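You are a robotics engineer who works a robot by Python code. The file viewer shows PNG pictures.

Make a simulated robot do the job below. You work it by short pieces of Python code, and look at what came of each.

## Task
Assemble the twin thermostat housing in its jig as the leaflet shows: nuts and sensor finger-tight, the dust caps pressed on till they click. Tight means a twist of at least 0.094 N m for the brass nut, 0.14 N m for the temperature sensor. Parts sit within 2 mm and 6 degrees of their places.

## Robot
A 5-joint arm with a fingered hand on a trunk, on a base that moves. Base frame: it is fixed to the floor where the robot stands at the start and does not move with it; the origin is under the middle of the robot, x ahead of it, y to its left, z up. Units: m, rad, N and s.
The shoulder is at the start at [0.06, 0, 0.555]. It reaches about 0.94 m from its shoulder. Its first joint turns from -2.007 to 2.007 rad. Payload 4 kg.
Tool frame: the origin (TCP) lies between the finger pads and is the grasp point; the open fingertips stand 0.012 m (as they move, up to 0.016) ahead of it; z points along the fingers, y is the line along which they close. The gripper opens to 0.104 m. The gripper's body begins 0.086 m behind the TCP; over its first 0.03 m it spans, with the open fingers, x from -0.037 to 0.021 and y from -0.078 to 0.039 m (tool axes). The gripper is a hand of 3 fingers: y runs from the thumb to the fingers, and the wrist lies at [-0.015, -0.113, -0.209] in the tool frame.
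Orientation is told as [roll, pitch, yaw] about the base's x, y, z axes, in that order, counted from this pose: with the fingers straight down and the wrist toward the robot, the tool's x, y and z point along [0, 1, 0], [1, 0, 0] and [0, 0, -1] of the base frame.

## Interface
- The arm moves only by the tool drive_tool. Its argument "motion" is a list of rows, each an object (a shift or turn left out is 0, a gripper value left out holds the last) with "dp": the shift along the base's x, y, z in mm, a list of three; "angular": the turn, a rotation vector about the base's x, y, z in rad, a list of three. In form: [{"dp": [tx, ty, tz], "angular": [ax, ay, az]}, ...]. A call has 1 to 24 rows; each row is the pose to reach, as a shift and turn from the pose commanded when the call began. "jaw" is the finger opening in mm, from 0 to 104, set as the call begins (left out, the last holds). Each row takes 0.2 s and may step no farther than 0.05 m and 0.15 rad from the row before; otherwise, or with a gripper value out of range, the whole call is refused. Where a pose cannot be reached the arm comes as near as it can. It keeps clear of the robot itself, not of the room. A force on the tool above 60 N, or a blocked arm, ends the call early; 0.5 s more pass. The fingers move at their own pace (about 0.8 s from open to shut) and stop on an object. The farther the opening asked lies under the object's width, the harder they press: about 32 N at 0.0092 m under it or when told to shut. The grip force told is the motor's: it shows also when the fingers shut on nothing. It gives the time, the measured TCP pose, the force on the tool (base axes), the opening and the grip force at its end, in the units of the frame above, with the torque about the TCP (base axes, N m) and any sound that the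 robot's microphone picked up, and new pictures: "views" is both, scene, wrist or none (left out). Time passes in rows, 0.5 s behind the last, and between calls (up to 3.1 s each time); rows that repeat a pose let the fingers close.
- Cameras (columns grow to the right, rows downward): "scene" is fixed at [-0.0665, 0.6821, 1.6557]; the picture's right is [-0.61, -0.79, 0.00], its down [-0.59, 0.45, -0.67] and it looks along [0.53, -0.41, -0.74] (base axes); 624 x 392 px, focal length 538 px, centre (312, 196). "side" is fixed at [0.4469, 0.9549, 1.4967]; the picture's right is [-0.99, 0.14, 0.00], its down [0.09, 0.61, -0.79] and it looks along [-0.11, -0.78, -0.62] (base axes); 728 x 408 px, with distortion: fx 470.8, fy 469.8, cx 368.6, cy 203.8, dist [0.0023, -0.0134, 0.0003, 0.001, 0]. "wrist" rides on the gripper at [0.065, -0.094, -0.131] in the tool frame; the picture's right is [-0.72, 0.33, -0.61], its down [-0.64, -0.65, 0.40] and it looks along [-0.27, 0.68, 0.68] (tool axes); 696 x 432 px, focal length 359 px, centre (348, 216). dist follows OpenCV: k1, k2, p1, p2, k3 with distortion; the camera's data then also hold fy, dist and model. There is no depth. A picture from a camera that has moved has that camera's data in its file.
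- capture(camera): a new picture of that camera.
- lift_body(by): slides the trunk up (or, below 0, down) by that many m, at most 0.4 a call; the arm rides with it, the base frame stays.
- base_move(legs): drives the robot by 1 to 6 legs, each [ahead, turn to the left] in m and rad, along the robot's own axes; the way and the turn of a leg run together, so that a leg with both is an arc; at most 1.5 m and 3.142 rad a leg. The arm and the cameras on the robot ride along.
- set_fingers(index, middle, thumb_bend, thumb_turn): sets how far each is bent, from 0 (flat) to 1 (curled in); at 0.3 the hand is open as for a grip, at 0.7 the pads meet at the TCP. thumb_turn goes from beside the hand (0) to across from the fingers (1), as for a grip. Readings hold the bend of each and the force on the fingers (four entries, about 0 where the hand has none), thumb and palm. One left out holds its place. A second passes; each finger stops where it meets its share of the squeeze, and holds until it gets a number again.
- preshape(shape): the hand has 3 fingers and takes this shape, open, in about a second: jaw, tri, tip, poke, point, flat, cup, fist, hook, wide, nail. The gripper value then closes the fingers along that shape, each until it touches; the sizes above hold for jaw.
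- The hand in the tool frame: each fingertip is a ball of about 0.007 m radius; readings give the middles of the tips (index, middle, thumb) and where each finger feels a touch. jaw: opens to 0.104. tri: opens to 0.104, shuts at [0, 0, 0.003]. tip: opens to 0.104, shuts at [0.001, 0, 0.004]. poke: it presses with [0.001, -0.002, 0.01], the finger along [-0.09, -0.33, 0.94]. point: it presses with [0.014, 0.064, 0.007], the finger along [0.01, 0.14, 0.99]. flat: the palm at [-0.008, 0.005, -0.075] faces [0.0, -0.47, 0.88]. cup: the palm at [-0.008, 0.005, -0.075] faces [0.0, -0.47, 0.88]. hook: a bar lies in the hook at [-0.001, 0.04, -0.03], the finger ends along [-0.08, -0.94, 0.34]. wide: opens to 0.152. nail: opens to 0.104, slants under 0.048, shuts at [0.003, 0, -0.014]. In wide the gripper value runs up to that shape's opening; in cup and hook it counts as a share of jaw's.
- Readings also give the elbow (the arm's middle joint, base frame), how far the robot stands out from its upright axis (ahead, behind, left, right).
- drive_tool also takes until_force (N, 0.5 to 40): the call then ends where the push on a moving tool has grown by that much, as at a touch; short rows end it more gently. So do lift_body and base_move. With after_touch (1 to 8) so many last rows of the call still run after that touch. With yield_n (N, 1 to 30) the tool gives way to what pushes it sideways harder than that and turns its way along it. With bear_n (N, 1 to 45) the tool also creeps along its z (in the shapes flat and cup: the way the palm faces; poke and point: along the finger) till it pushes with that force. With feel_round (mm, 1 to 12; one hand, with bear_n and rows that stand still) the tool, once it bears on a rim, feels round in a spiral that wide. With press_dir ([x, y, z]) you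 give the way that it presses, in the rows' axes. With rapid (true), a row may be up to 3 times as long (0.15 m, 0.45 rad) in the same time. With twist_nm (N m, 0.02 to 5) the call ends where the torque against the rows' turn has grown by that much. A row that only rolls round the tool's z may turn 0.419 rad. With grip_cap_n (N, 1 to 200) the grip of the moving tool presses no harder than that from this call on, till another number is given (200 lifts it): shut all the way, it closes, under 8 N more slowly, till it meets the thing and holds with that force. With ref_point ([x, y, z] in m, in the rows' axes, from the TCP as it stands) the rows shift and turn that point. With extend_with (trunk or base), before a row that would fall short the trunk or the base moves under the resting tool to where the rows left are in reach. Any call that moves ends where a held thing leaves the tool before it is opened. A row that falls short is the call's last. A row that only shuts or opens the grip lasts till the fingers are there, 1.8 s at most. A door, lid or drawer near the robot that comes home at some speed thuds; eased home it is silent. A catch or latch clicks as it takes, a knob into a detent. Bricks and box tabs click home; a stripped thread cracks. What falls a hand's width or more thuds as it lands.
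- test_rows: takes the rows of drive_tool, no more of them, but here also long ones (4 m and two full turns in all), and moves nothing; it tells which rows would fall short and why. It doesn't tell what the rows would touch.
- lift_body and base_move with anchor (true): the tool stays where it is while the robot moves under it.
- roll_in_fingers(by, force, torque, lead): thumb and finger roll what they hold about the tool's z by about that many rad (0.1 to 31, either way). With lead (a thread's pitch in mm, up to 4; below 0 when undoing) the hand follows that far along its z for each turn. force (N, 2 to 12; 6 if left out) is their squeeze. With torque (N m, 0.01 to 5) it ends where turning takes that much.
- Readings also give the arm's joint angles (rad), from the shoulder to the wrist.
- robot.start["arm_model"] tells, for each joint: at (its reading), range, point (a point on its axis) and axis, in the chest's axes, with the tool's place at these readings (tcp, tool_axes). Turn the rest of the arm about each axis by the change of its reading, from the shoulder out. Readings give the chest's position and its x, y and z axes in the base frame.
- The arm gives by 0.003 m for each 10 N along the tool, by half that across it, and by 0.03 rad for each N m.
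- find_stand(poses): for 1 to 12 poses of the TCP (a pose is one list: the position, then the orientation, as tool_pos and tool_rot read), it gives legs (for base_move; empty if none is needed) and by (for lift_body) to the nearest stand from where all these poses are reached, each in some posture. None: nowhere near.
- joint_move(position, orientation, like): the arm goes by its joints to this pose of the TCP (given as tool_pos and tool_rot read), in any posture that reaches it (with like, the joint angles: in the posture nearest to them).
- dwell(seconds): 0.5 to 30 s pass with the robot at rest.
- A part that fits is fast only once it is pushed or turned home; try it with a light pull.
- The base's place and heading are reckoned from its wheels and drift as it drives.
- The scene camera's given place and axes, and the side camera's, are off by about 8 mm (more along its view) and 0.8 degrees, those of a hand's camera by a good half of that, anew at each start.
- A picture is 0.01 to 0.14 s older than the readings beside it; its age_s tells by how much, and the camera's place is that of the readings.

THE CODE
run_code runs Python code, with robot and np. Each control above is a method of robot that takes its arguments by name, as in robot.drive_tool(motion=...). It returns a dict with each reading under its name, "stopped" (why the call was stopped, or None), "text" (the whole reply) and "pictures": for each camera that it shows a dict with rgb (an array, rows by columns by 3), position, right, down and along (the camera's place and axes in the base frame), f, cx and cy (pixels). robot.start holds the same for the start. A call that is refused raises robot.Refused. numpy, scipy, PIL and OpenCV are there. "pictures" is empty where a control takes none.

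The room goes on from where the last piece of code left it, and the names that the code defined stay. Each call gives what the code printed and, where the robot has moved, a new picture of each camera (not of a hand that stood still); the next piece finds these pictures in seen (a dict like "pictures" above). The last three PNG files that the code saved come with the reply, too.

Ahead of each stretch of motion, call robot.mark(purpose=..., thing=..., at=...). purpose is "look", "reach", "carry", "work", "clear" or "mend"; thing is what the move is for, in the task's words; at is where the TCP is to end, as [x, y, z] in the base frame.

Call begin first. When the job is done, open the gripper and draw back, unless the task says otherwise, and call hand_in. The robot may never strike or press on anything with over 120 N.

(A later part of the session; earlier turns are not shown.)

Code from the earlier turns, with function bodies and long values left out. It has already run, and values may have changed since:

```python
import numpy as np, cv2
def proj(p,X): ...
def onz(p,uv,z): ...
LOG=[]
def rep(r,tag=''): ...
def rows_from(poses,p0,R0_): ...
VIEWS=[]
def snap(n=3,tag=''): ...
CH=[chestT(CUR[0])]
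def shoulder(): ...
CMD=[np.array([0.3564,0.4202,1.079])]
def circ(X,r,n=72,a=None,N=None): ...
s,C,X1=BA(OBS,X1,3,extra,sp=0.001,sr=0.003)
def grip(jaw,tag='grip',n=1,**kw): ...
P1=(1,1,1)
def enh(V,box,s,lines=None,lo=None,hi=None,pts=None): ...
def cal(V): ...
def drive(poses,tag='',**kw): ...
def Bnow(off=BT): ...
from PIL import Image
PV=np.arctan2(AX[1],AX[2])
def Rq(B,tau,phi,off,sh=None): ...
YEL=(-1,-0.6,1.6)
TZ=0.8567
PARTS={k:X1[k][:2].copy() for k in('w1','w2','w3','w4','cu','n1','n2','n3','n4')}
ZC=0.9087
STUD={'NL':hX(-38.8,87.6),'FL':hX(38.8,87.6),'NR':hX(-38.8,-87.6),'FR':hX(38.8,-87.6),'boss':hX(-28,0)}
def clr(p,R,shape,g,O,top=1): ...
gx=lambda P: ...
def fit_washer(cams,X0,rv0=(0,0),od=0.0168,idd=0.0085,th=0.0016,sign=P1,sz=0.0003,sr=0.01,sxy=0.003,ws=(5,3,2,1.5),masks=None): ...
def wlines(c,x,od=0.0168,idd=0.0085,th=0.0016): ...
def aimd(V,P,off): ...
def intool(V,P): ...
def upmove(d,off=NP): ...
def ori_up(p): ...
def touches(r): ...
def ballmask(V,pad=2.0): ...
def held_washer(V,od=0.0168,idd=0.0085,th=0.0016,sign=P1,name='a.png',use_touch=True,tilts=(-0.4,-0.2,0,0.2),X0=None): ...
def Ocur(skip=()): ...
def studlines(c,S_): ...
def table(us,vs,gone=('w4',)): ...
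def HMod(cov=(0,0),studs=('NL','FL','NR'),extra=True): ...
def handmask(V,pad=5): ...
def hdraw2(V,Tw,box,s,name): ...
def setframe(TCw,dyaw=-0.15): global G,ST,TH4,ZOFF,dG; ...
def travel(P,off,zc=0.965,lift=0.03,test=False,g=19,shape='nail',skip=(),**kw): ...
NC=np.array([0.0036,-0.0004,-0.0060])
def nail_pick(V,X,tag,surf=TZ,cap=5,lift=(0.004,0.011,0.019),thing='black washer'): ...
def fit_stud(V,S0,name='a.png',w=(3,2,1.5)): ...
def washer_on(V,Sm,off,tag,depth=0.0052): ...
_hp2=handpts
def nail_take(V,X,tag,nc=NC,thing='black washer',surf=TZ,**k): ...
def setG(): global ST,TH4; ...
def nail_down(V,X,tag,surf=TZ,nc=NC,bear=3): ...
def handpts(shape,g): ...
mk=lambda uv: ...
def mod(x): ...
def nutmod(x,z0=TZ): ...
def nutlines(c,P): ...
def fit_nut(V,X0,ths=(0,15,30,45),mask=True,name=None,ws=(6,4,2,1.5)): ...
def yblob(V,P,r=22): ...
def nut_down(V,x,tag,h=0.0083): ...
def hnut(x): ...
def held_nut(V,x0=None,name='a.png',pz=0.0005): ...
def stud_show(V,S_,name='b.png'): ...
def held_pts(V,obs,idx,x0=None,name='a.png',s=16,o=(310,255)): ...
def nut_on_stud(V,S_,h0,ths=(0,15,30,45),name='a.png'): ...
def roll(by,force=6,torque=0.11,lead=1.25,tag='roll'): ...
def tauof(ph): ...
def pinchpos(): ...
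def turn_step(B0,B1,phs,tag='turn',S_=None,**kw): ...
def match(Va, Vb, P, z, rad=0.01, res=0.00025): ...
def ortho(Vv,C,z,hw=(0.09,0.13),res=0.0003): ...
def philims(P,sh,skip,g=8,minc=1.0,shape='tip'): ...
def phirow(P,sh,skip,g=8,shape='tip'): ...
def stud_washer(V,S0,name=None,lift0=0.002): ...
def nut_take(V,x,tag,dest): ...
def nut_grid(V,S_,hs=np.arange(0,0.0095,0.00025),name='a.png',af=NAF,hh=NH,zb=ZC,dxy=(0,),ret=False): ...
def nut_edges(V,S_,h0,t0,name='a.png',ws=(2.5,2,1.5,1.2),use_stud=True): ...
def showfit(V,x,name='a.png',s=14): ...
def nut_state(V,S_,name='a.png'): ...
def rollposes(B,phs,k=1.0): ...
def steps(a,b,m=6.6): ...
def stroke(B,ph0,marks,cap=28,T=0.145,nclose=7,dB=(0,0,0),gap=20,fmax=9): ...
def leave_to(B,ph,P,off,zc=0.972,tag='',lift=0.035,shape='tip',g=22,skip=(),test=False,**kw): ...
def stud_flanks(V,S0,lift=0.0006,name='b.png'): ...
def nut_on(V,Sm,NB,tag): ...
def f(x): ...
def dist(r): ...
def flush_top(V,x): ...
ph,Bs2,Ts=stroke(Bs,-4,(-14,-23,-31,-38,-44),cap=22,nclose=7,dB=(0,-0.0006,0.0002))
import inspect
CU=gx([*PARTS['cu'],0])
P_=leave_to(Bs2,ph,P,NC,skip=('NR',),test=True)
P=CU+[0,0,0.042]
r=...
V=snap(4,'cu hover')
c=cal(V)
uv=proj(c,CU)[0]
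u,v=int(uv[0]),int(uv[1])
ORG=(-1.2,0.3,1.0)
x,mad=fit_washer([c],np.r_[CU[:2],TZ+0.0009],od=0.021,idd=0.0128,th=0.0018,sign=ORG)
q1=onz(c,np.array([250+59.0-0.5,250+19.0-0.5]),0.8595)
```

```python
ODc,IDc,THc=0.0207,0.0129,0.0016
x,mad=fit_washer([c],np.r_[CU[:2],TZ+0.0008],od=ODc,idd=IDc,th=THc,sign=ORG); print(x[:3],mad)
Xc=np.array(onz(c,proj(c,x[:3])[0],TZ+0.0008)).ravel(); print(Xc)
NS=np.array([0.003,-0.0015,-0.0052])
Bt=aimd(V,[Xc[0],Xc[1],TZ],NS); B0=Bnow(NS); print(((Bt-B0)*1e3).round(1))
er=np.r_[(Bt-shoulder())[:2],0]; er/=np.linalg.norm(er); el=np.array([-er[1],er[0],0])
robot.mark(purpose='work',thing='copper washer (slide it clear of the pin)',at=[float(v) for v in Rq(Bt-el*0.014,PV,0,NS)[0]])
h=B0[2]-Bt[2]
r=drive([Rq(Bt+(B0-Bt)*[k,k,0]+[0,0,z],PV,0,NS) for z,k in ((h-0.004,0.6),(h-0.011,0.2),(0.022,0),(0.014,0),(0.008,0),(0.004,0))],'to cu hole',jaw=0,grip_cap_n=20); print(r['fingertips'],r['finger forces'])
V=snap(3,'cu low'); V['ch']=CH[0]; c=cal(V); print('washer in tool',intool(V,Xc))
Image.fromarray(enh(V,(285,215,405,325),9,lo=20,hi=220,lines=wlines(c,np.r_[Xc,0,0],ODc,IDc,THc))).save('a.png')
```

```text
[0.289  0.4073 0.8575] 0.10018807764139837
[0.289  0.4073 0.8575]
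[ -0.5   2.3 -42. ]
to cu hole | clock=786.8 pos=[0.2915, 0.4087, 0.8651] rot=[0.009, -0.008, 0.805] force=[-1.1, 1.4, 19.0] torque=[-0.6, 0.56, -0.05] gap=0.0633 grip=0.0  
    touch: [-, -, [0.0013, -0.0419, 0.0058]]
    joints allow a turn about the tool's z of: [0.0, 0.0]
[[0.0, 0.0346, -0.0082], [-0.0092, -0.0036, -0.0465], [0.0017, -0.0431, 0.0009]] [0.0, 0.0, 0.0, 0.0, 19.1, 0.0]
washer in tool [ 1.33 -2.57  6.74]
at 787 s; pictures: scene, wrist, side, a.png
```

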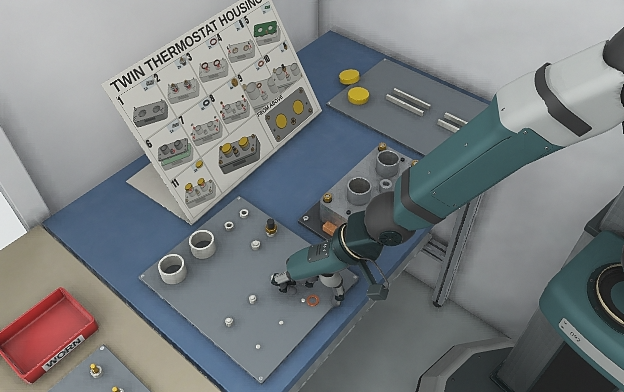

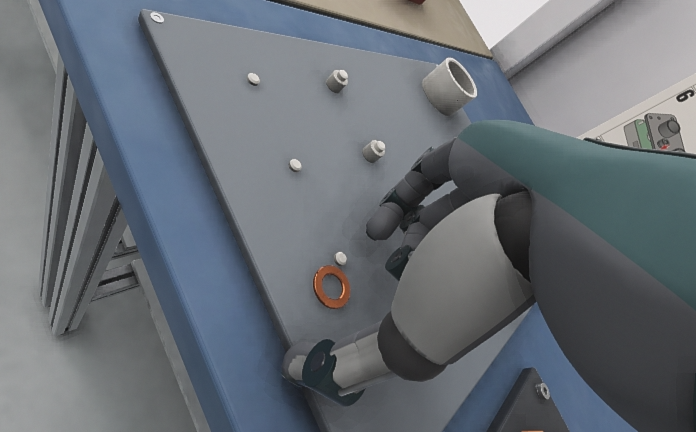

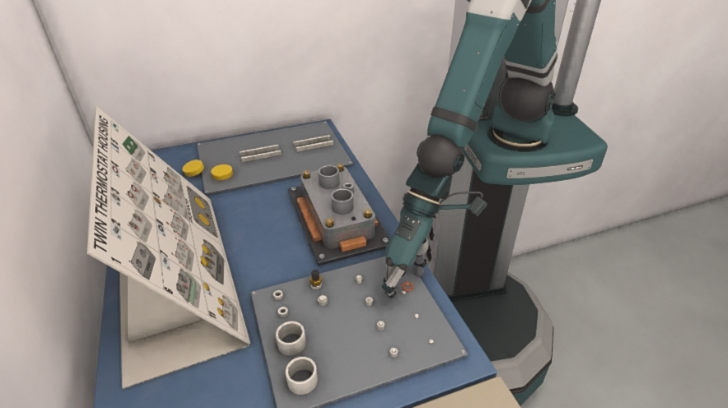

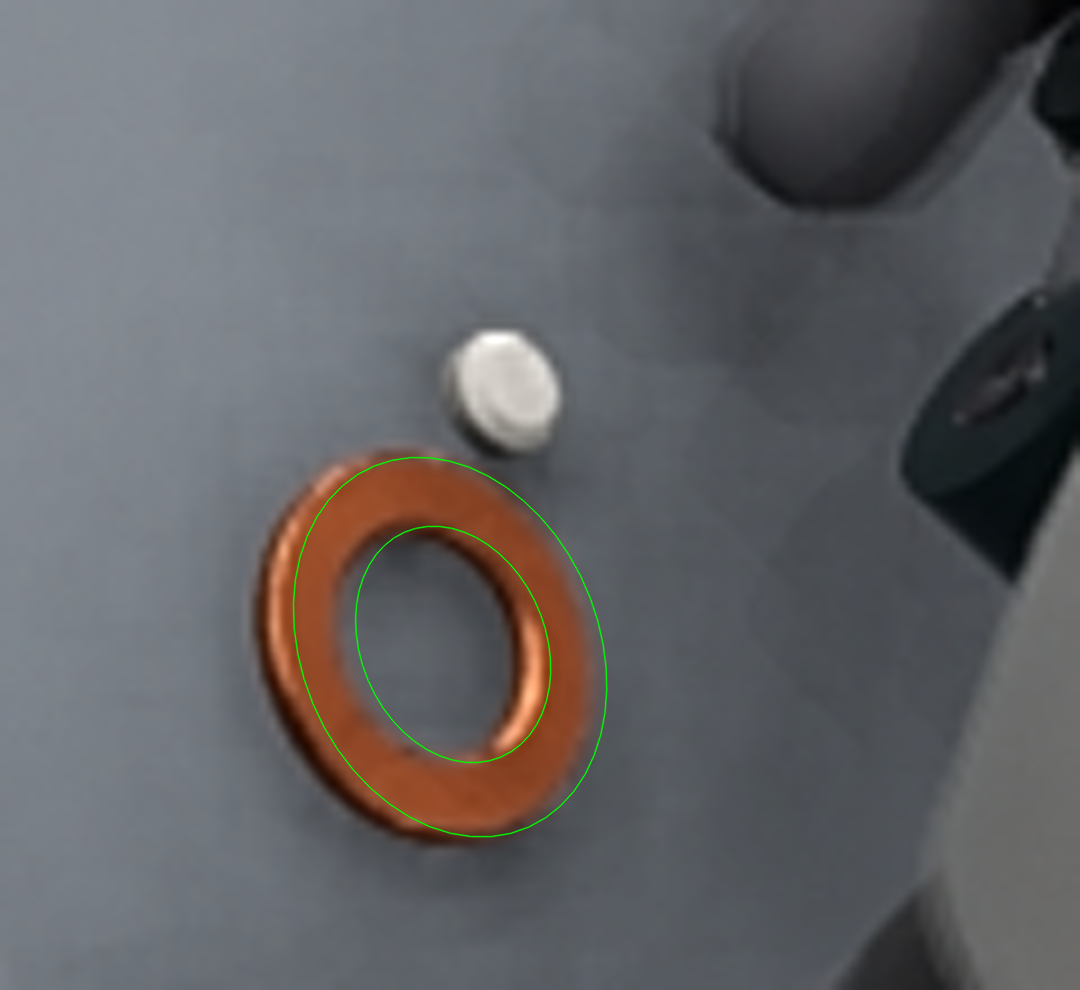

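```python
robot.mark(purpose='mend',thing='copper washer (thumb stands on the tray)',at=[float(v) for v in Rq(Bt+[0,0,0.022],PV,0,NS)[0]])
r=drive([Rq(Bt+[0,0,z],PV,0,NS) for z in (0.014,0.022)],'free thumb',jaw=0); print(r['fingertips'],r['finger forces'])
if r['finger_gap']>0.003: r=grip(0,'shut')
V=snap(3,'cu low'); V['ch']=CH[0]; c=cal(V)
x,mad=fit_washer([c],Xc,od=ODc,idd=IDc,th=THc,sign=ORG,masks=[ballmask(V)]); print(x[:3],mad); Xc=np.array(onz(c,proj(c,x[:3])[0],TZ+0.0008)).ravel(); print('washer in tool',intool(V,Xc))
Image.fromarray(enh(V,(285,215,405,325),9,lo=20,hi=220,lines=wlines(c,np.r_[Xc,0,0],ODc,IDc,THc))).save('a.png')
```

```text
free thumb | clock=788.2 pos=[0.2913, 0.4075, 0.875] rot=[0.007, -0.011, 0.809] force=[0.0, -0.5, 0.5] torque=[0.01, 0.03, -0.01] gap=0.0408 grip=0.0  
    joints allow a turn about the tool's z of: [0.0, 0.0]
[[0.003, 0.0142, -0.0125], [-0.0092, -0.0036, -0.0465], [0.0003, -0.0435, 0.004]] [0.0, 0.0, 0.0, 0.0, 0.0, 0.1]
shut | clock=789.0 pos=[0.2912, 0.4076, 0.8749] rot=[0.007, -0.012, 0.809] force=[0.2, -0.7, 0.1] torque=[0.0, -0.02, -0.01] gap=0.0331 grip=0.1  
    mean force: [-0.05, -0.17, -0.17]
    joints allow a turn about the tool's z of: [0.0, 0.0]
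   tips [[0.0041, 0.0027, -0.0153], [-0.009, -0.0042, -0.048], [-0.0001, -0.0351, 0.0015]] ff [0.0, 0.0, 0.0, 0.0, 0.0, 0.0]
[0.2885 0.4075 0.8575] 0.126039610453347
washer in tool [ 2.52 -1.85 16.75]
at 789 s; pictures: scene, wrist, side, a.png
```

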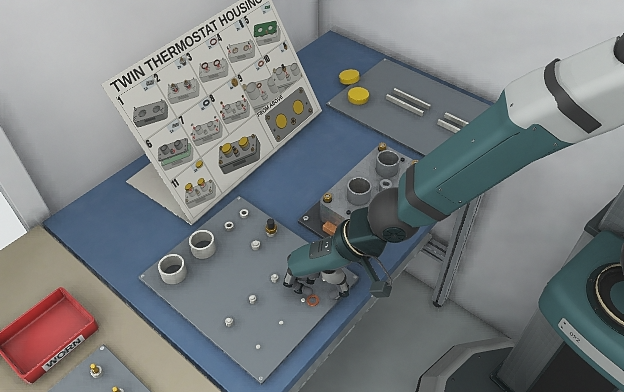

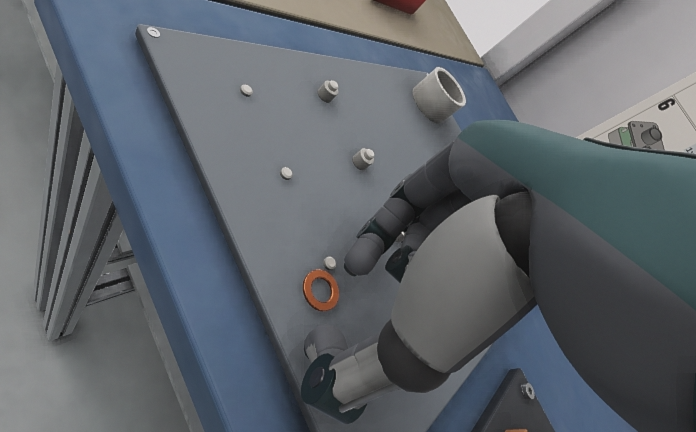

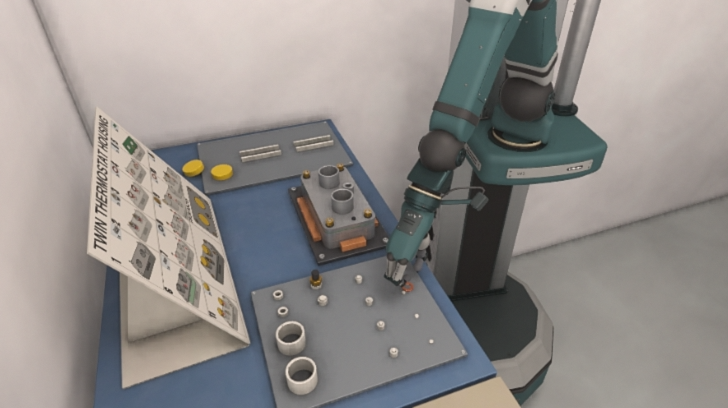

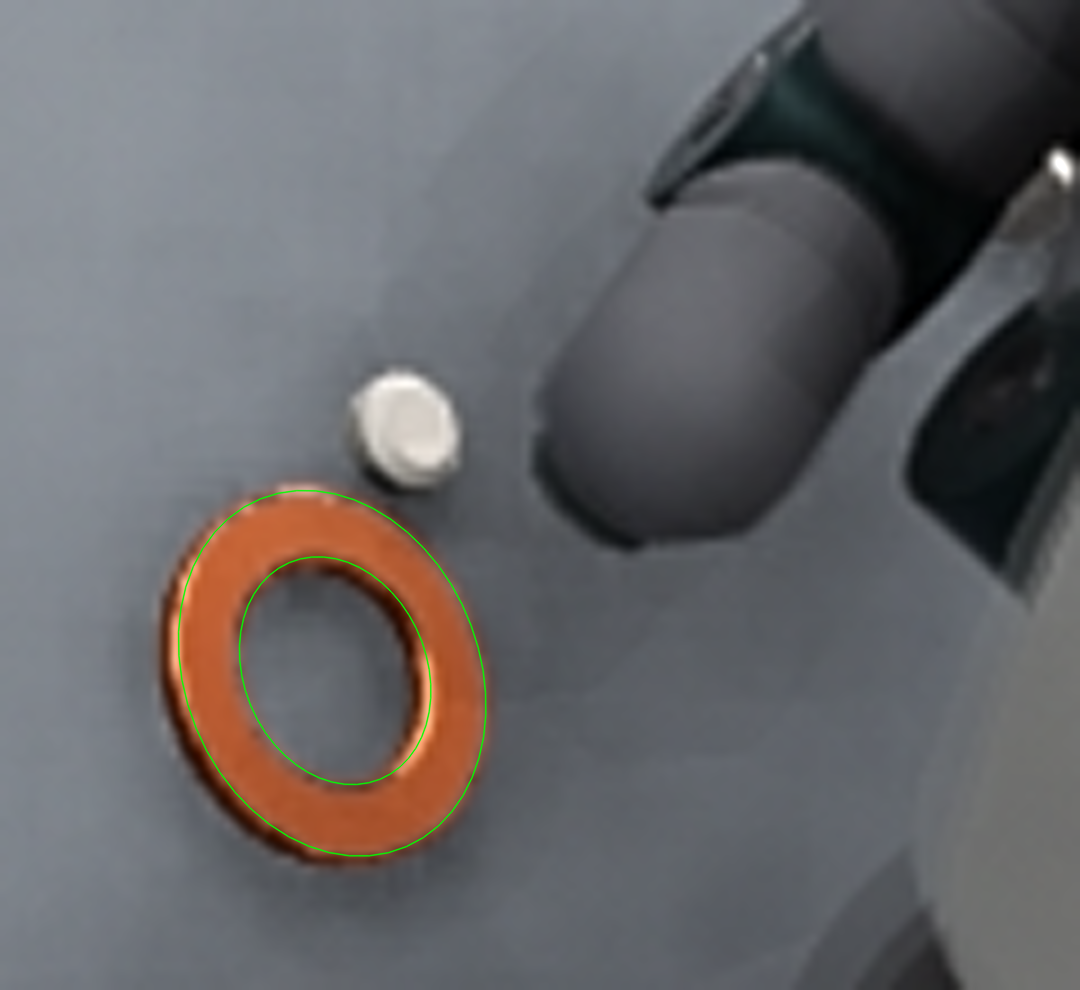

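```python
q=robot.capture(camera='wrist'); print(q['text'][:900]); print({k:q[k] for k in q if k not in('pictures','text')})
Image.fromarray(q['pictures']['wrist']['rgb'][200:432,250:480]).resize((920,928),Image.LANCZOS).save('a.png')
```

```text
taken
{'stopped': None, 'taken': ''}
at 791 s; pictures: a.png
```

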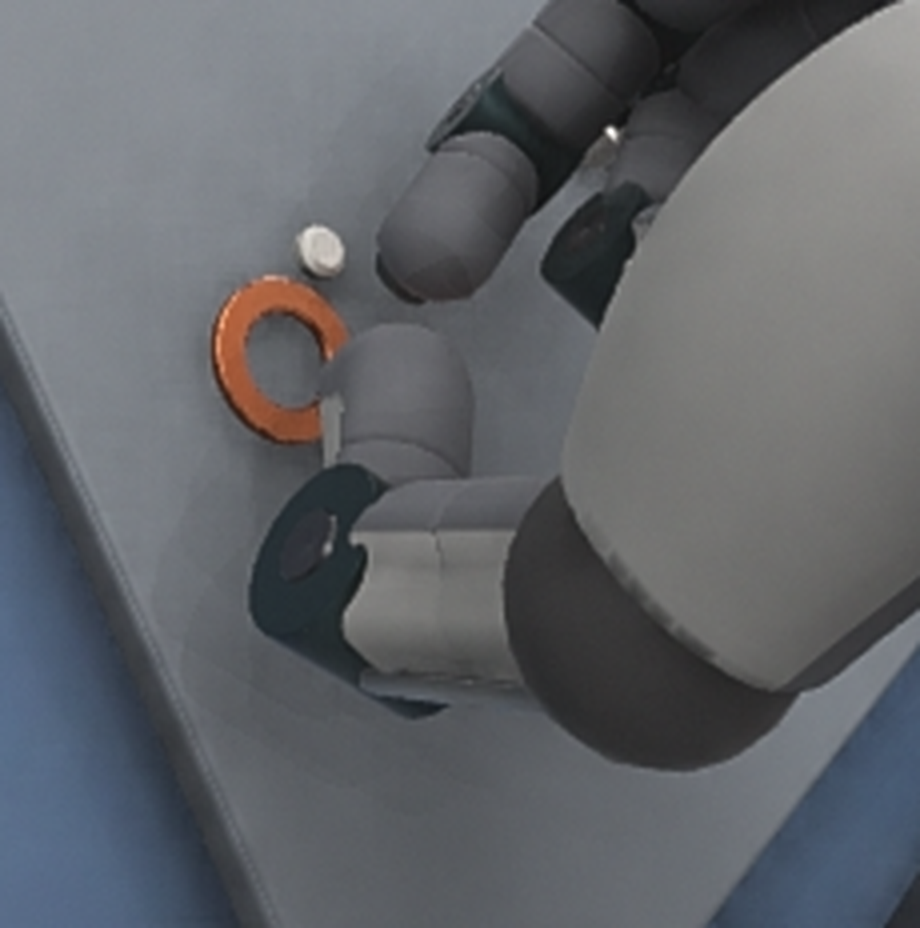

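```python
Bt=aimd(V,[Xc[0],Xc[1],TZ],NS); print(((Bt-Bnow(NS))*1e3).round(1))
robot.mark(purpose='work',thing='copper washer (slide it clear of the pin)',at=[float(v) for v in Rq(Bt-el*0.014,PV,0,NS)[0]])
r=drive([Rq(Bt+[0,0,z],PV,0,NS) for z in (0.018,0.012,0.007,0.004)],'to cu hole',until_force=3); print(r['fingertips'],r['finger forces'])
if r['finger_gap']<0.002 and not r['stopped']:
    B1=Bt+[0,0,0.002]
    r=drive([Rq(B1-el*s,PV,0,NS) for s in (0,0,0.001,0.004,0.008,0.012,0.014)],'slide cu',bear_n=2.5); print(r['fingertips'],r['finger forces'])
V=snap(3,'cu slid'); V['ch']=CH[0]; c=cal(V)
Image.fromarray(enh(V,(285,215,405,325),9,lo=20,hi=220,lines=wlines(c,np.r_[Xc,0,0],ODc,IDc,THc))).save('a.png')
```

```text
[  0.2  -0.3 -22.8]
to cu hole | clock=791.9 pos=[0.2934, 0.406, 0.8551] rot=[0.007, -0.012, 0.809] force=[0.4, 0.2, 0.6] torque=[-0.02, 0.02, -0.03] gap=0.0001 grip=20.3  
    joints allow a turn about the tool's z of: [0.0, 0.0]
[[0.0037, 0.0032, -0.0141], [-0.0085, -0.0041, -0.0526], [0.002, -0.0071, -0.0154]] [0.1, 0.0, 0.0, 0.1, 0.0, 0.1]
slide cu | clock=793.7 pos=[0.3014, 0.3978, 0.8527] rot=[0.004, -0.017, 0.782] force=[-0.1, 0.4, 2.1] torque=[0.08, 0.04, 0.02] gap=0.0001 grip=19.6  
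    joints allow a turn about the tool's z of: [0.0, 0.0]
[[0.0037, 0.0032, -0.0141], [-0.0086, -0.002, -0.0595], [0.002, -0.0071, -0.0154]] [0.1, 0.0, 0.0, 0.0, 0.1, 0.1]
at 794 s; pictures: scene, wrist, side, a.png
```

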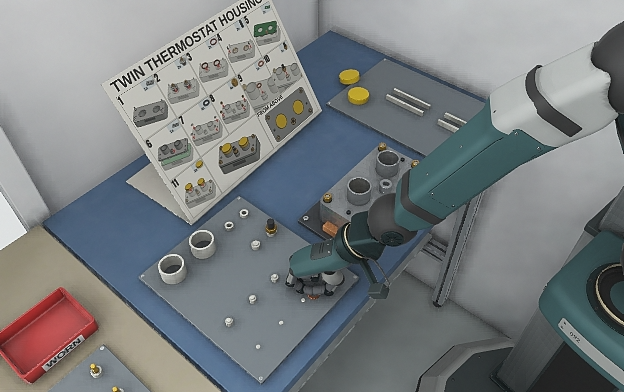

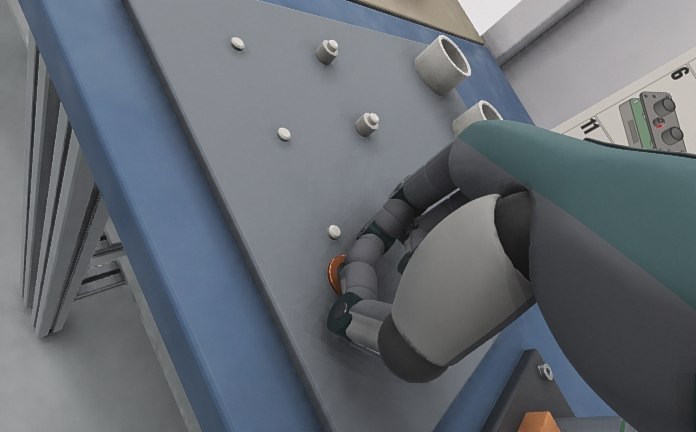

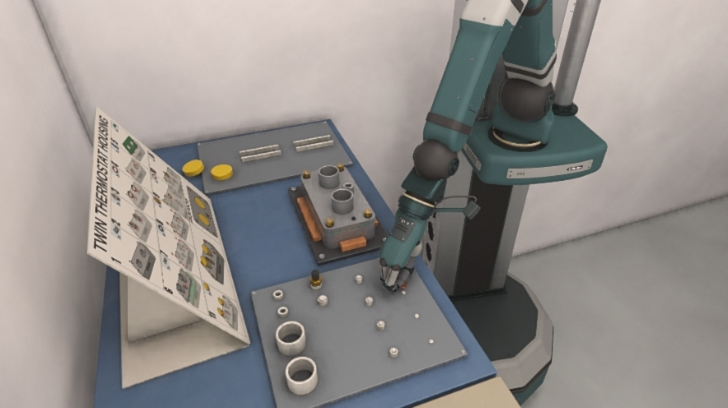

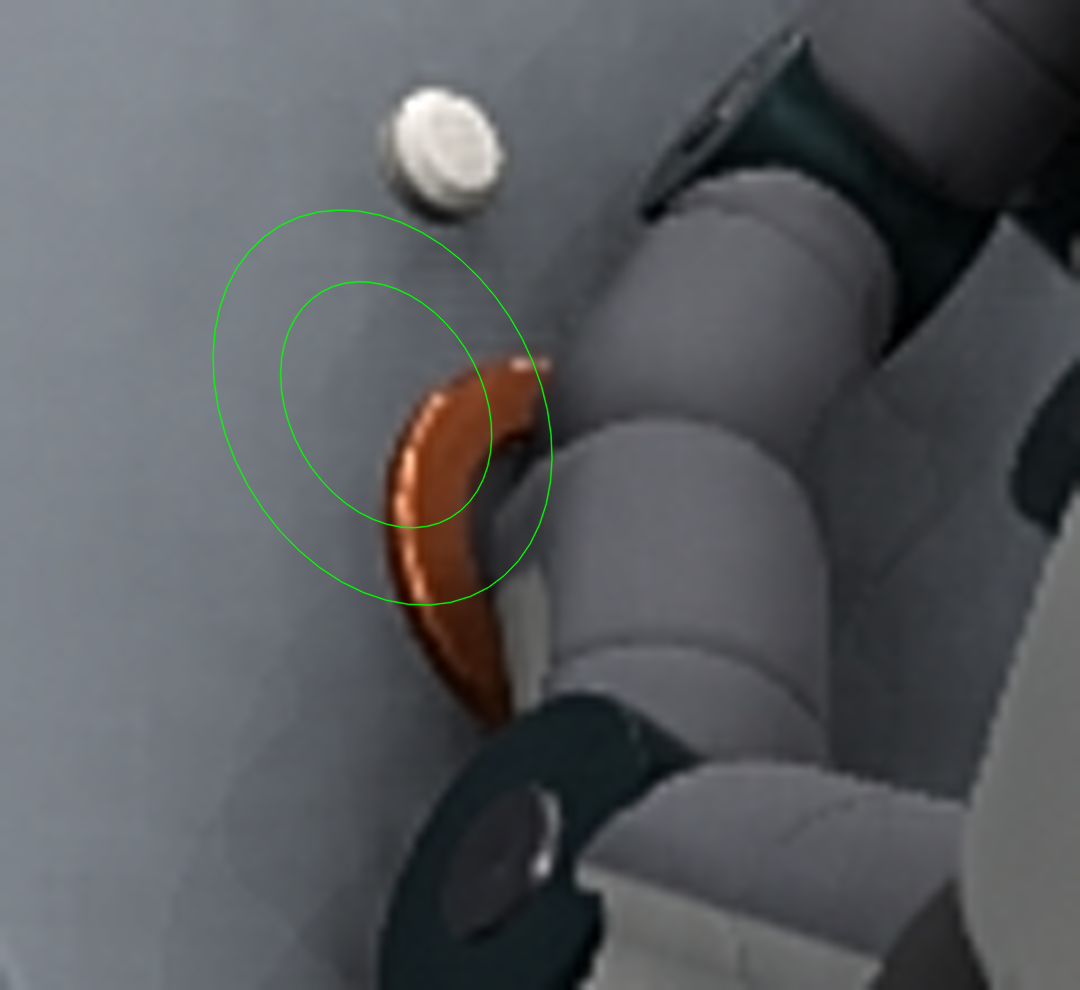

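```python
robot.mark(purpose='reach',thing='copper washer',at=[float(v) for v in CMD[0]])
r=drive([upmove([0,0,z]) for z in (0.004,0.008)],'out of hole')
r=grip(22,'open over cu',grip_cap_n=20)
V=snap(4,'cu over'); V['ch']=CH[0]; c=cal(V)
X0=Xc-el*0.012
x,mad=fit_washer([c],X0,od=ODc,idd=IDc,th=THc,sign=ORG,masks=[ballmask(V)]); print(x[:3],mad); Xc2=np.array(onz(c,proj(c,x[:3])[0],TZ+0.0008)).ravel(); print('washer in tool',intool(V,Xc2),'pin',intool(V,q1))
Image.fromarray(enh(V,(285,215,405,325),9,lo=20,hi=220,lines=wlines(c,np.r_[Xc2,0,0],ODc,IDc,THc))).save('a.png')
```

```text
out of hole | clock=794.5 pos=[0.302, 0.3972, 0.8603] rot=[0.003, -0.017, 0.782] force=[-0.8, -0.3, 0.2] torque=[0.04, -0.05, 0.0] gap=0.0001 grip=20.1  
    joints allow a turn about the tool's z of: [0.0, 0.0]
open over cu | clock=795.4 pos=[0.3021, 0.3974, 0.8599] rot=[0.003, -0.017, 0.782] force=[-1.3, -0.1, -0.3] torque=[-0.02, -0.01, 0.0] gap=0.0217 grip=0.0  
    mean force: [-0.09, -0.03, 0.03]
    joints allow a turn about the tool's z of: [0.0, 0.0]
   tips [[0.0022, 0.0179, -0.0135], [-0.0072, -0.0032, -0.0477], [0.0013, -0.0187, -0.0149]] ff [0.1, 0.0, 0.0, 0.1, 0.0, 0.0]
[0.2981 0.3981 0.8574] 0.07428819698397149
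washer in tool [ 3.52 -2.31  1.7 ] pin [19.87 13.71 -0.01]
at 795 s; pictures: scene, wrist, side, a.png
```

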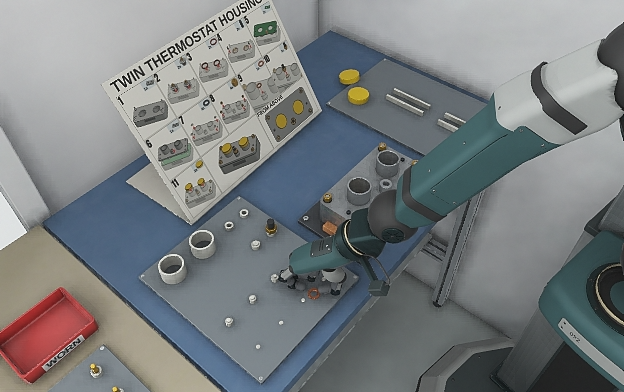

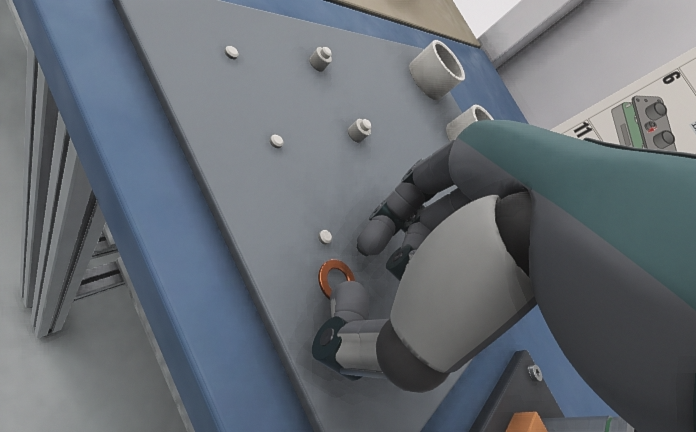

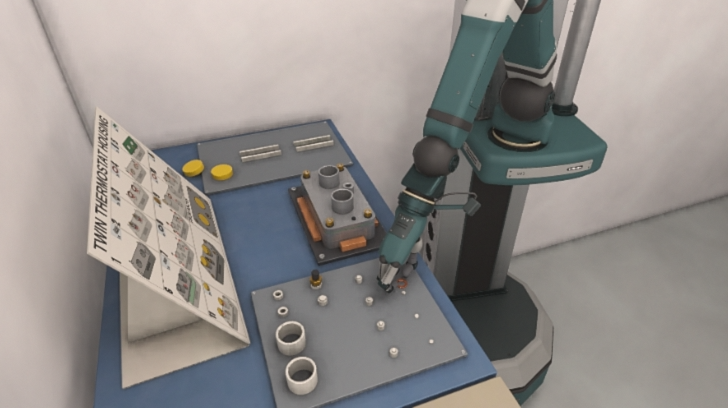

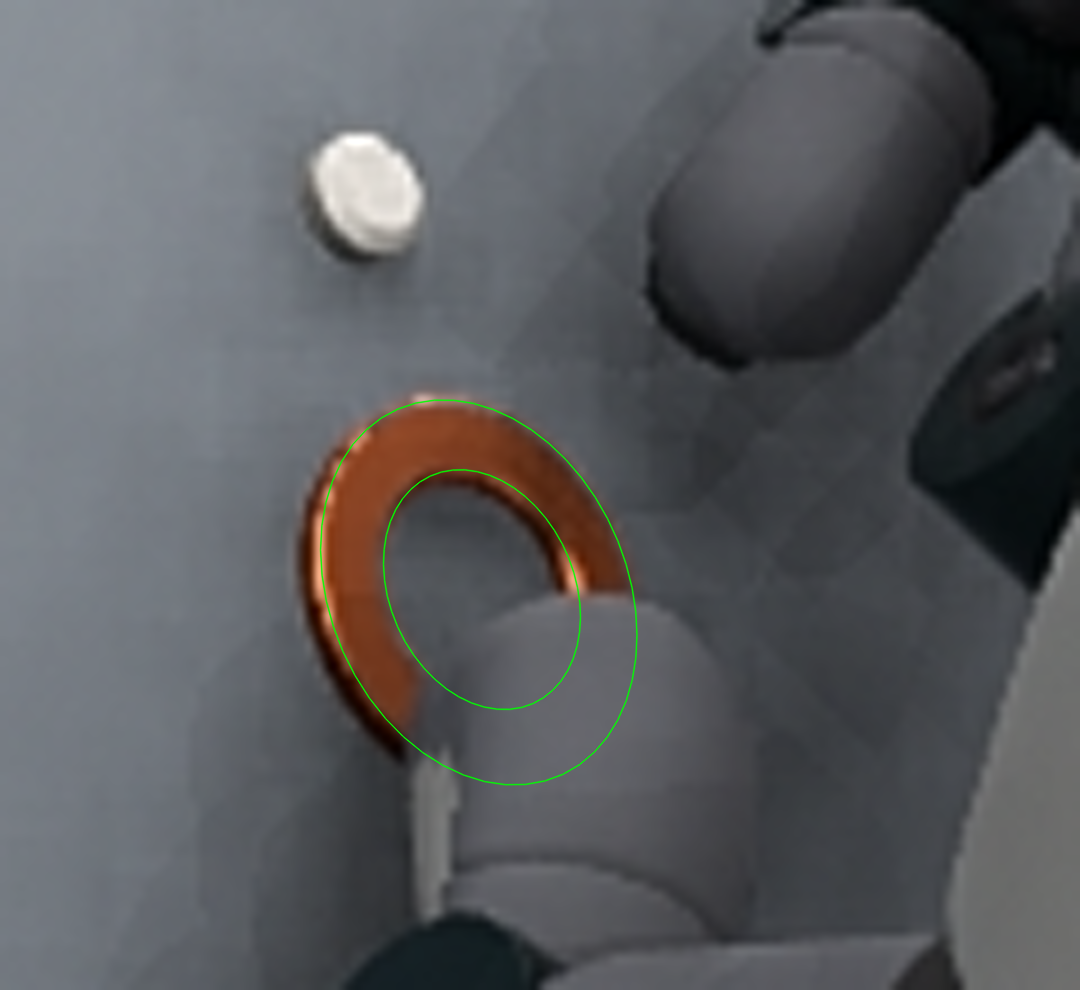

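```python
ncu=np.array([0.0031,-0.0004,-0.006])
ok=nail_down(V,Xc2,'cu',nc=ncu,bear=3.5); print(ok)
if ok:
    r=grip(0,'pinch cu',n=4,grip_cap_n=5,bear_n=4)
    robot.mark(purpose='carry',thing='copper washer',at=[0.3769,0.1772,0.921])
    r=drive([upmove([0,0,z]) for z in (0.002,0.005,0.007,0.007,0.007)],'lift cu',grip_cap_n=2.7); print(r['fingertips'],r['finger forces'])
V=snap(4,'cu up'); V['ch']=CH[0]
xh=held_washer(V,od=ODc,idd=IDc,th=THc,sign=ORG,tilts=(-0.1,0,0.1),X0=np.array([0.0035,-0.0008,-0.0068]))
Image.fromarray(enh(V,(300,215,410,320),9,lo=10,hi=200)).save('b.png')
```

```text
shift [-1.6 -1.  -7.3]
press cu | clock=796.6 pos=[0.3024, 0.3962, 0.8502] rot=[0.004, -0.017, 0.782] force=[-0.6, -0.9, 3.4] torque=[0.02, 0.02, -0.01] gap=0.0222 grip=0.1  
    mean force: [0.19, -0.77, 5.08]
    touch: [[0.0059, 0.014, -0.0075], -, [0.0009, -0.0195, -0.0074]]
    joints allow a turn about the tool's z of: [0.0, 0.0]
[[0.0029, 0.0172, -0.0143], [-0.0082, -0.0029, -0.0465], [0.0025, -0.0188, -0.0152]] [1.7, 0.0, 0.1, 0.1, 1.4, 0.1]
True
pinch cu | clock=797.9 pos=[0.3022, 0.3963, 0.8502] rot=[0.004, -0.017, 0.782] force=[0.3, -0.1, 4.2] torque=[0.03, 0.02, -0.01] gap=0.0152 grip=4.6  
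    mean force: [0.5, -0.07, 3.64]
    touch: [[0.0066, 0.0113, -0.0081], -, [0.0016, -0.0112, -0.0081]]
    joints allow a turn about the tool's z of: [0.0, 0.0]
   tips [[0.0029, 0.0141, -0.0138], [-0.0075, -0.0038, -0.0531], [0.0033, -0.0151, -0.0156]] ff [5.8, 0.1, 0.0, 0.1, 5.8, 0.0]
lift cu | clock=799.1 pos=[0.3008, 0.3964, 0.856] rot=[0.004, -0.017, 0.782] force=[0.5, -0.5, 0.4] torque=[0.02, -0.01, 0.05] gap=0.0148 grip=2.6  
    mean force: [0.53, 0.11, 0.21]
    touch: [[0.0039, 0.0095, -0.0069], -, [0.0019, -0.0096, -0.0077]]
    joints allow a turn about the tool's z of: [0.0, 0.0]
[[0.0029, 0.0141, -0.0138], [-0.0094, -0.0037, -0.0543], [0.0033, -0.0151, -0.0156]] [2.7, 0.1, 0.0, 0.0, 2.6, 0.0]
   [ 4.35  0.72 -7.12] [ 4.  -0.2] 0.105
   [ 4.35  0.71 -7.13] [ 4.  -0.2] 0.104
   [ 4.35  0.71 -7.13] [ 4.  -0.2] 0.104
at 799 s; pictures: scene, wrist, side, a.png, b.png
```

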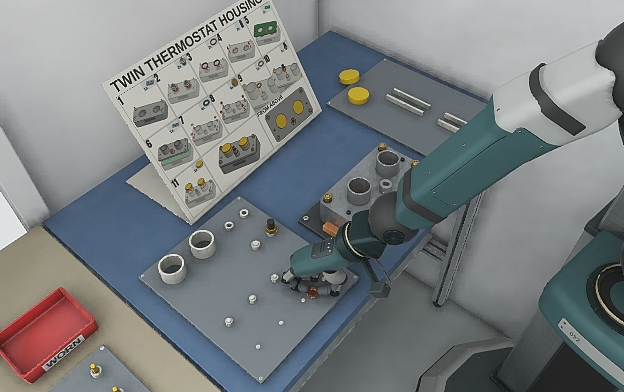

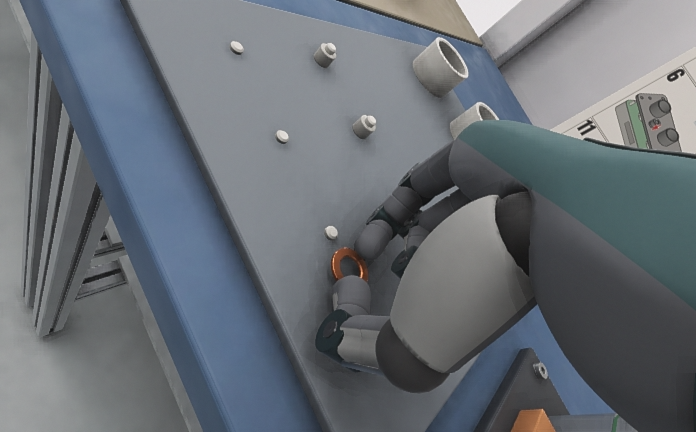

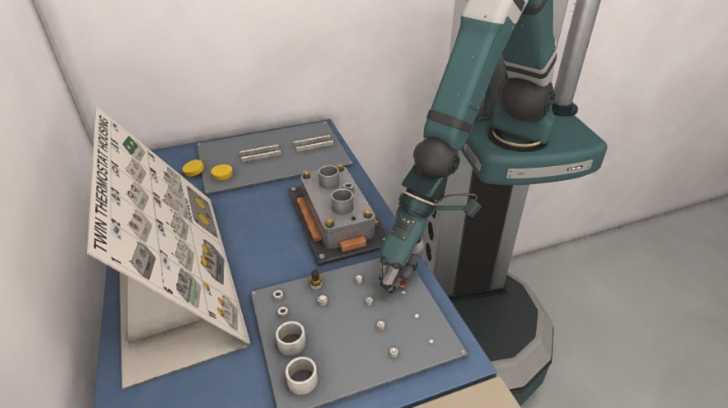

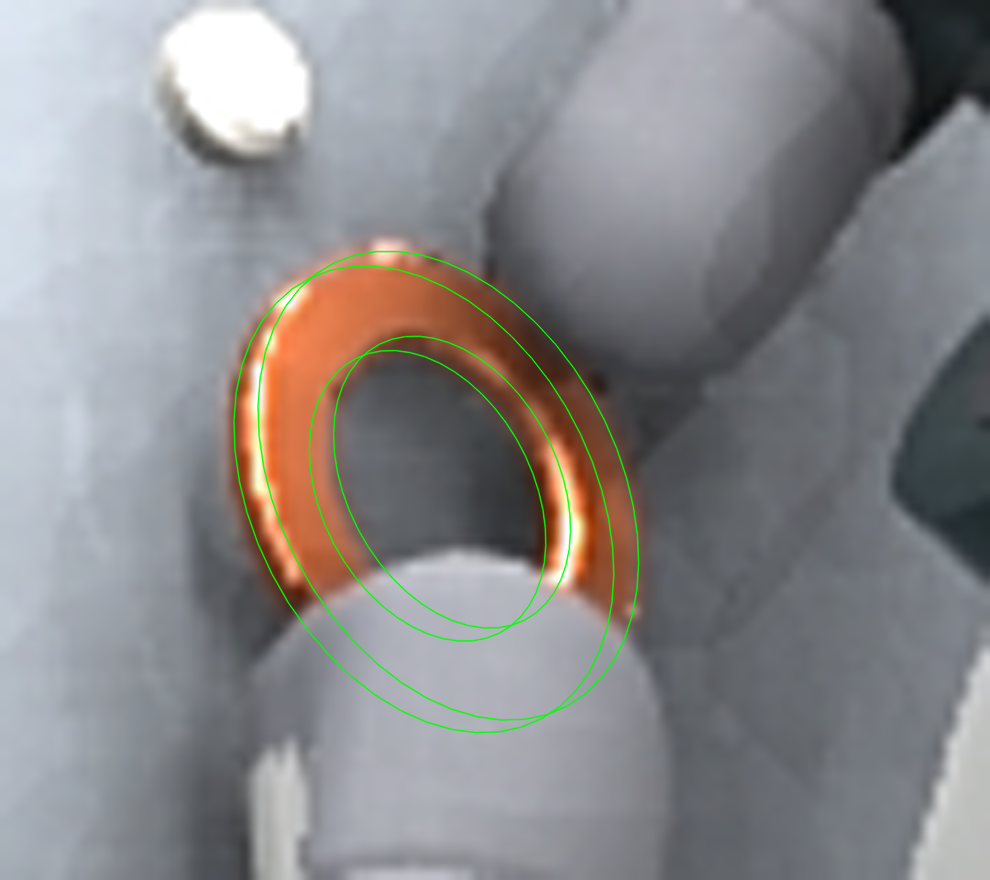

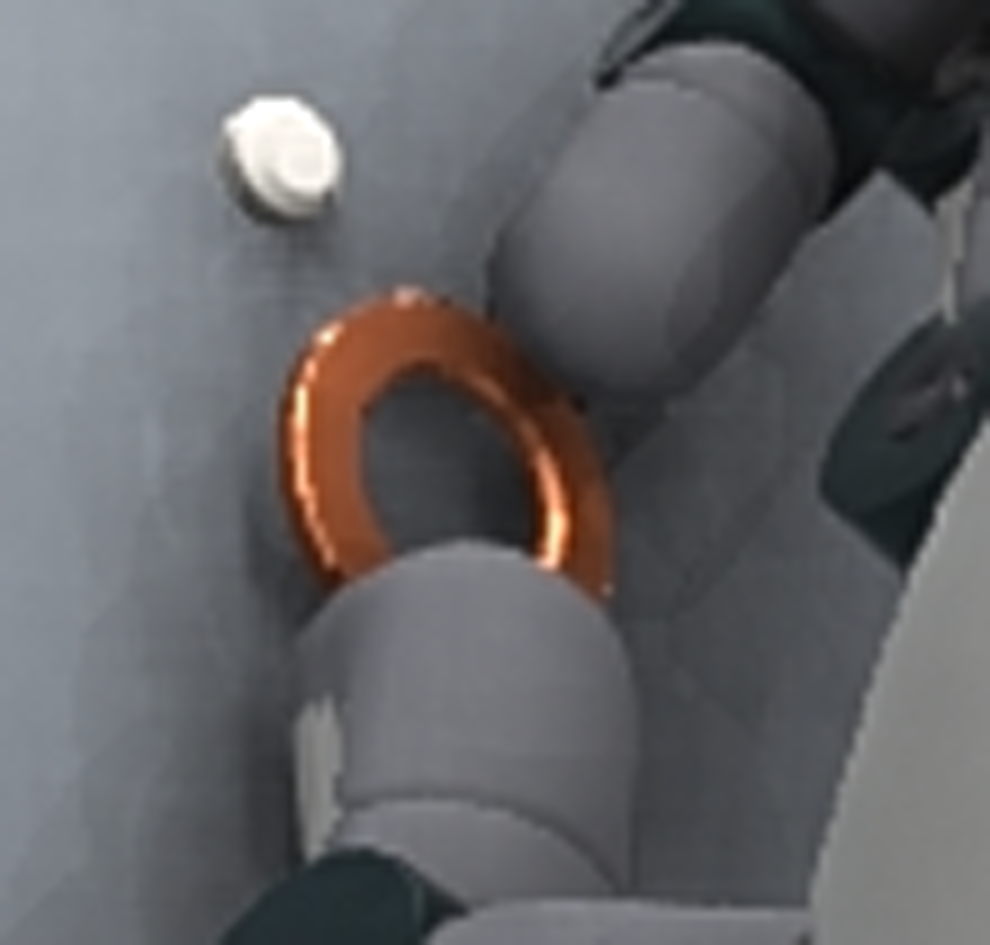

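```python
BO=gx([*STUD['boss'],0]); BO[2]=0.9256
ims=[]
for i in (212,209,183,208,203):
    Vi=VIEWS[i]; ci=cal(Vi); uv=proj(ci,BO)[0]; u,v=int(uv[0]),int(uv[1]); print(i,Vi['tag'],uv)
    if 45<u<650 and 45<v<385 and len(ims)<3:
        ims.append(enh(Vi,(u-45,v-40,u+45,v+55),6,lo=30,hi=220,lines=[proj(ci,circ(BO,0.0108)),proj(ci,circ(BO,0.0062)),proj(ci,circ(np.r_[BO[:2],ZC],0.0108))]))
Image.fromarray(np.hstack(ims)).save('a.png')
CW=xh[:3].copy()
P_=travel(BO+[0,0,0.013],CW,zc=0.968,test=True,g=16,skip=('cu',))
for z in (0.004,0.0008):
    p,R=Rq(BO+[0,0,z],PV,0,CW); print(z,clr(p,R,'nail',16,Ocur(('boss',)),4),clr(p,R,'nail',26,Ocur(('boss',)),4))
```

```text
212 NR stroke [137.0596 238.9798]
209 NR hover [184.4067 157.171 ]
183 n3 stroke [137.4265 290.719 ]
208 n4 stroke [125.5845 550.8983]
203 n4 stroke [ 60.8531 461.8074]
11 clear [(9.0, 'mPIP', 'neckR', 10), (18.4, 'iDIP', 'neckL', 9), (24.7, 'itip', 'q1', 0)]
every row is in reach
0.004 [(0.0, 'mPIP', 'neckR'), (4.3, 'mprox', 'neckR'), (5.3, 'mmid', 'neckR'), (9.2, 'mDIP', 'neckR')] [(0.0, 'mPIP', 'neckR'), (4.3, 'mprox', 'neckR'), (5.3, 'mmid', 'neckR'), (9.2, 'mDIP', 'neckR')]
0.0008 [(-0.7, 'mPIP', 'neckR'), (2.4, 'mprox', 'neckR'), (3.3, 'mmid', 'neckR'), (7.9, 'mDIP', 'neckR')] [(-0.7, 'mPIP', 'neckR'), (2.4, 'mprox', 'neckR'), (3.3, 'mmid', 'neckR'), (7.9, 'mDIP', 'neckR')]
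at 799 s; pictures: scene, wrist, side, a.png
```

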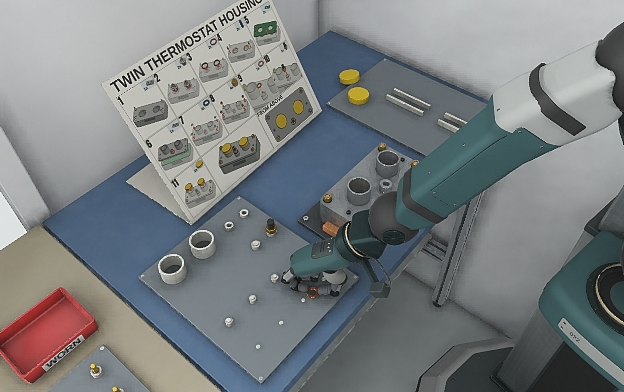

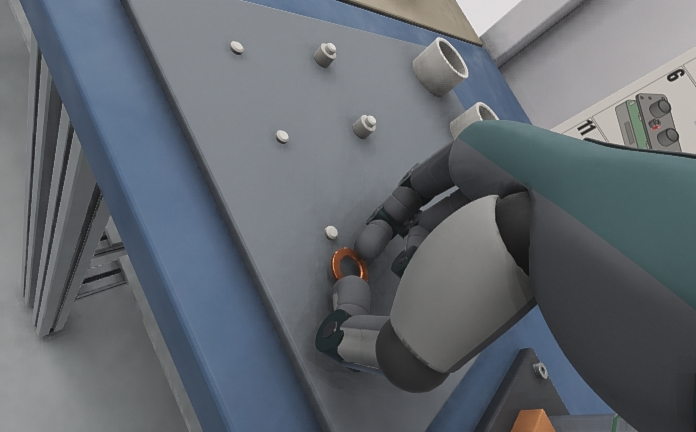

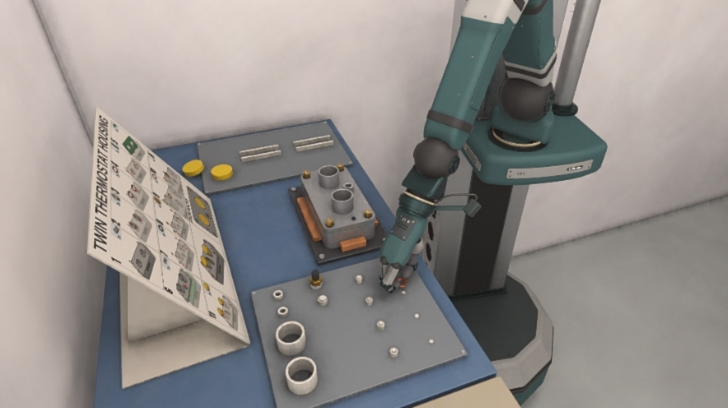

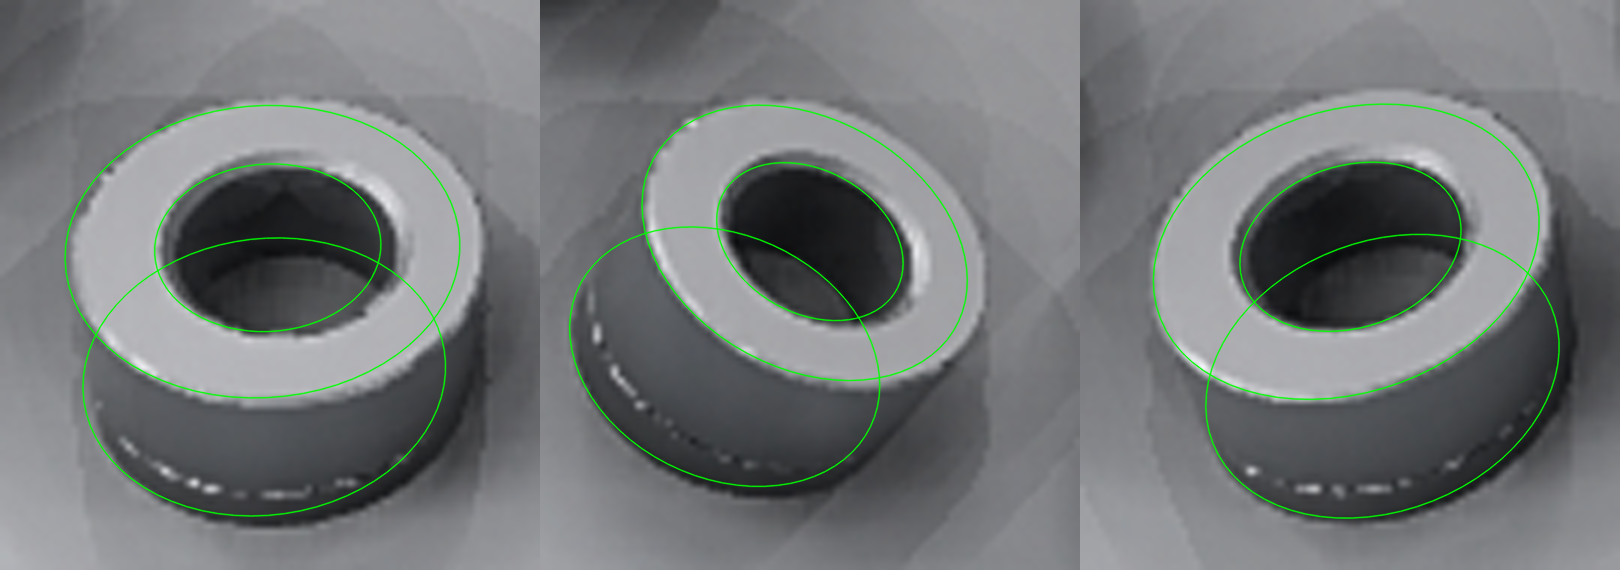

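```python
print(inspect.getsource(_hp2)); 
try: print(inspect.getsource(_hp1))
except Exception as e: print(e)
for f_ in (-15,-10,-5,0,5,10,15,20):
    p,R=Rq(BO+[0,0,0.0008],tauof(f_),np.radians(f_),CW); print(f_,'tilt',np.degrees(np.arccos(-R[2,2])).round(1),'x.z',np.degrees(np.arcsin(R[2,0])).round(1),clr(p,R,'nail',16,Ocur(('boss',)),3),clr(p,R,'nail',26,Ocur(('boss',)),1))
```

```text
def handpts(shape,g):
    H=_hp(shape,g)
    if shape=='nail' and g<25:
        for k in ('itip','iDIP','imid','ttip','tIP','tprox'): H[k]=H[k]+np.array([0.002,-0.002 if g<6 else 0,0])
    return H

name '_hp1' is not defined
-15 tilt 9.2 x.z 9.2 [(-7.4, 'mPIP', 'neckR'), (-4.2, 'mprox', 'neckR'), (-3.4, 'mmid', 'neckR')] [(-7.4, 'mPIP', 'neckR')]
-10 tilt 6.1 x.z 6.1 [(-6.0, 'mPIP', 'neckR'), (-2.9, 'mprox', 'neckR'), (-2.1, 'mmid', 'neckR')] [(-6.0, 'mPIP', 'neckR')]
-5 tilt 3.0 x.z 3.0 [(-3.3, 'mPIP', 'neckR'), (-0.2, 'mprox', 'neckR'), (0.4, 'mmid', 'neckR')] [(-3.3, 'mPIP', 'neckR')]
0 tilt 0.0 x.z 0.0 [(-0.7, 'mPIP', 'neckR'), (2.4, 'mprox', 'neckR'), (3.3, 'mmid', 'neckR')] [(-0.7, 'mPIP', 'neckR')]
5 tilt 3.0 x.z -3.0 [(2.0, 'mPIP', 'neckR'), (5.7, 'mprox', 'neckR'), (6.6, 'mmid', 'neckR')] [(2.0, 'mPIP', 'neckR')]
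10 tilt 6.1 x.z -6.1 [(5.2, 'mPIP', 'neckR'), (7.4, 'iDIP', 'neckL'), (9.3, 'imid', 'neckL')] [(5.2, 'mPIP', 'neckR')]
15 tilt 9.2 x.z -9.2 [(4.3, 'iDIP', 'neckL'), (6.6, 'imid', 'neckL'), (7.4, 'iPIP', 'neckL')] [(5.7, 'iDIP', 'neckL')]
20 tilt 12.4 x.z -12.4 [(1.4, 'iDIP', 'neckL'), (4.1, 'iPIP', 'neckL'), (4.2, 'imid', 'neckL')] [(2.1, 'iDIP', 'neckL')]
at 799 s; pictures: none, as the robot has not moved
```

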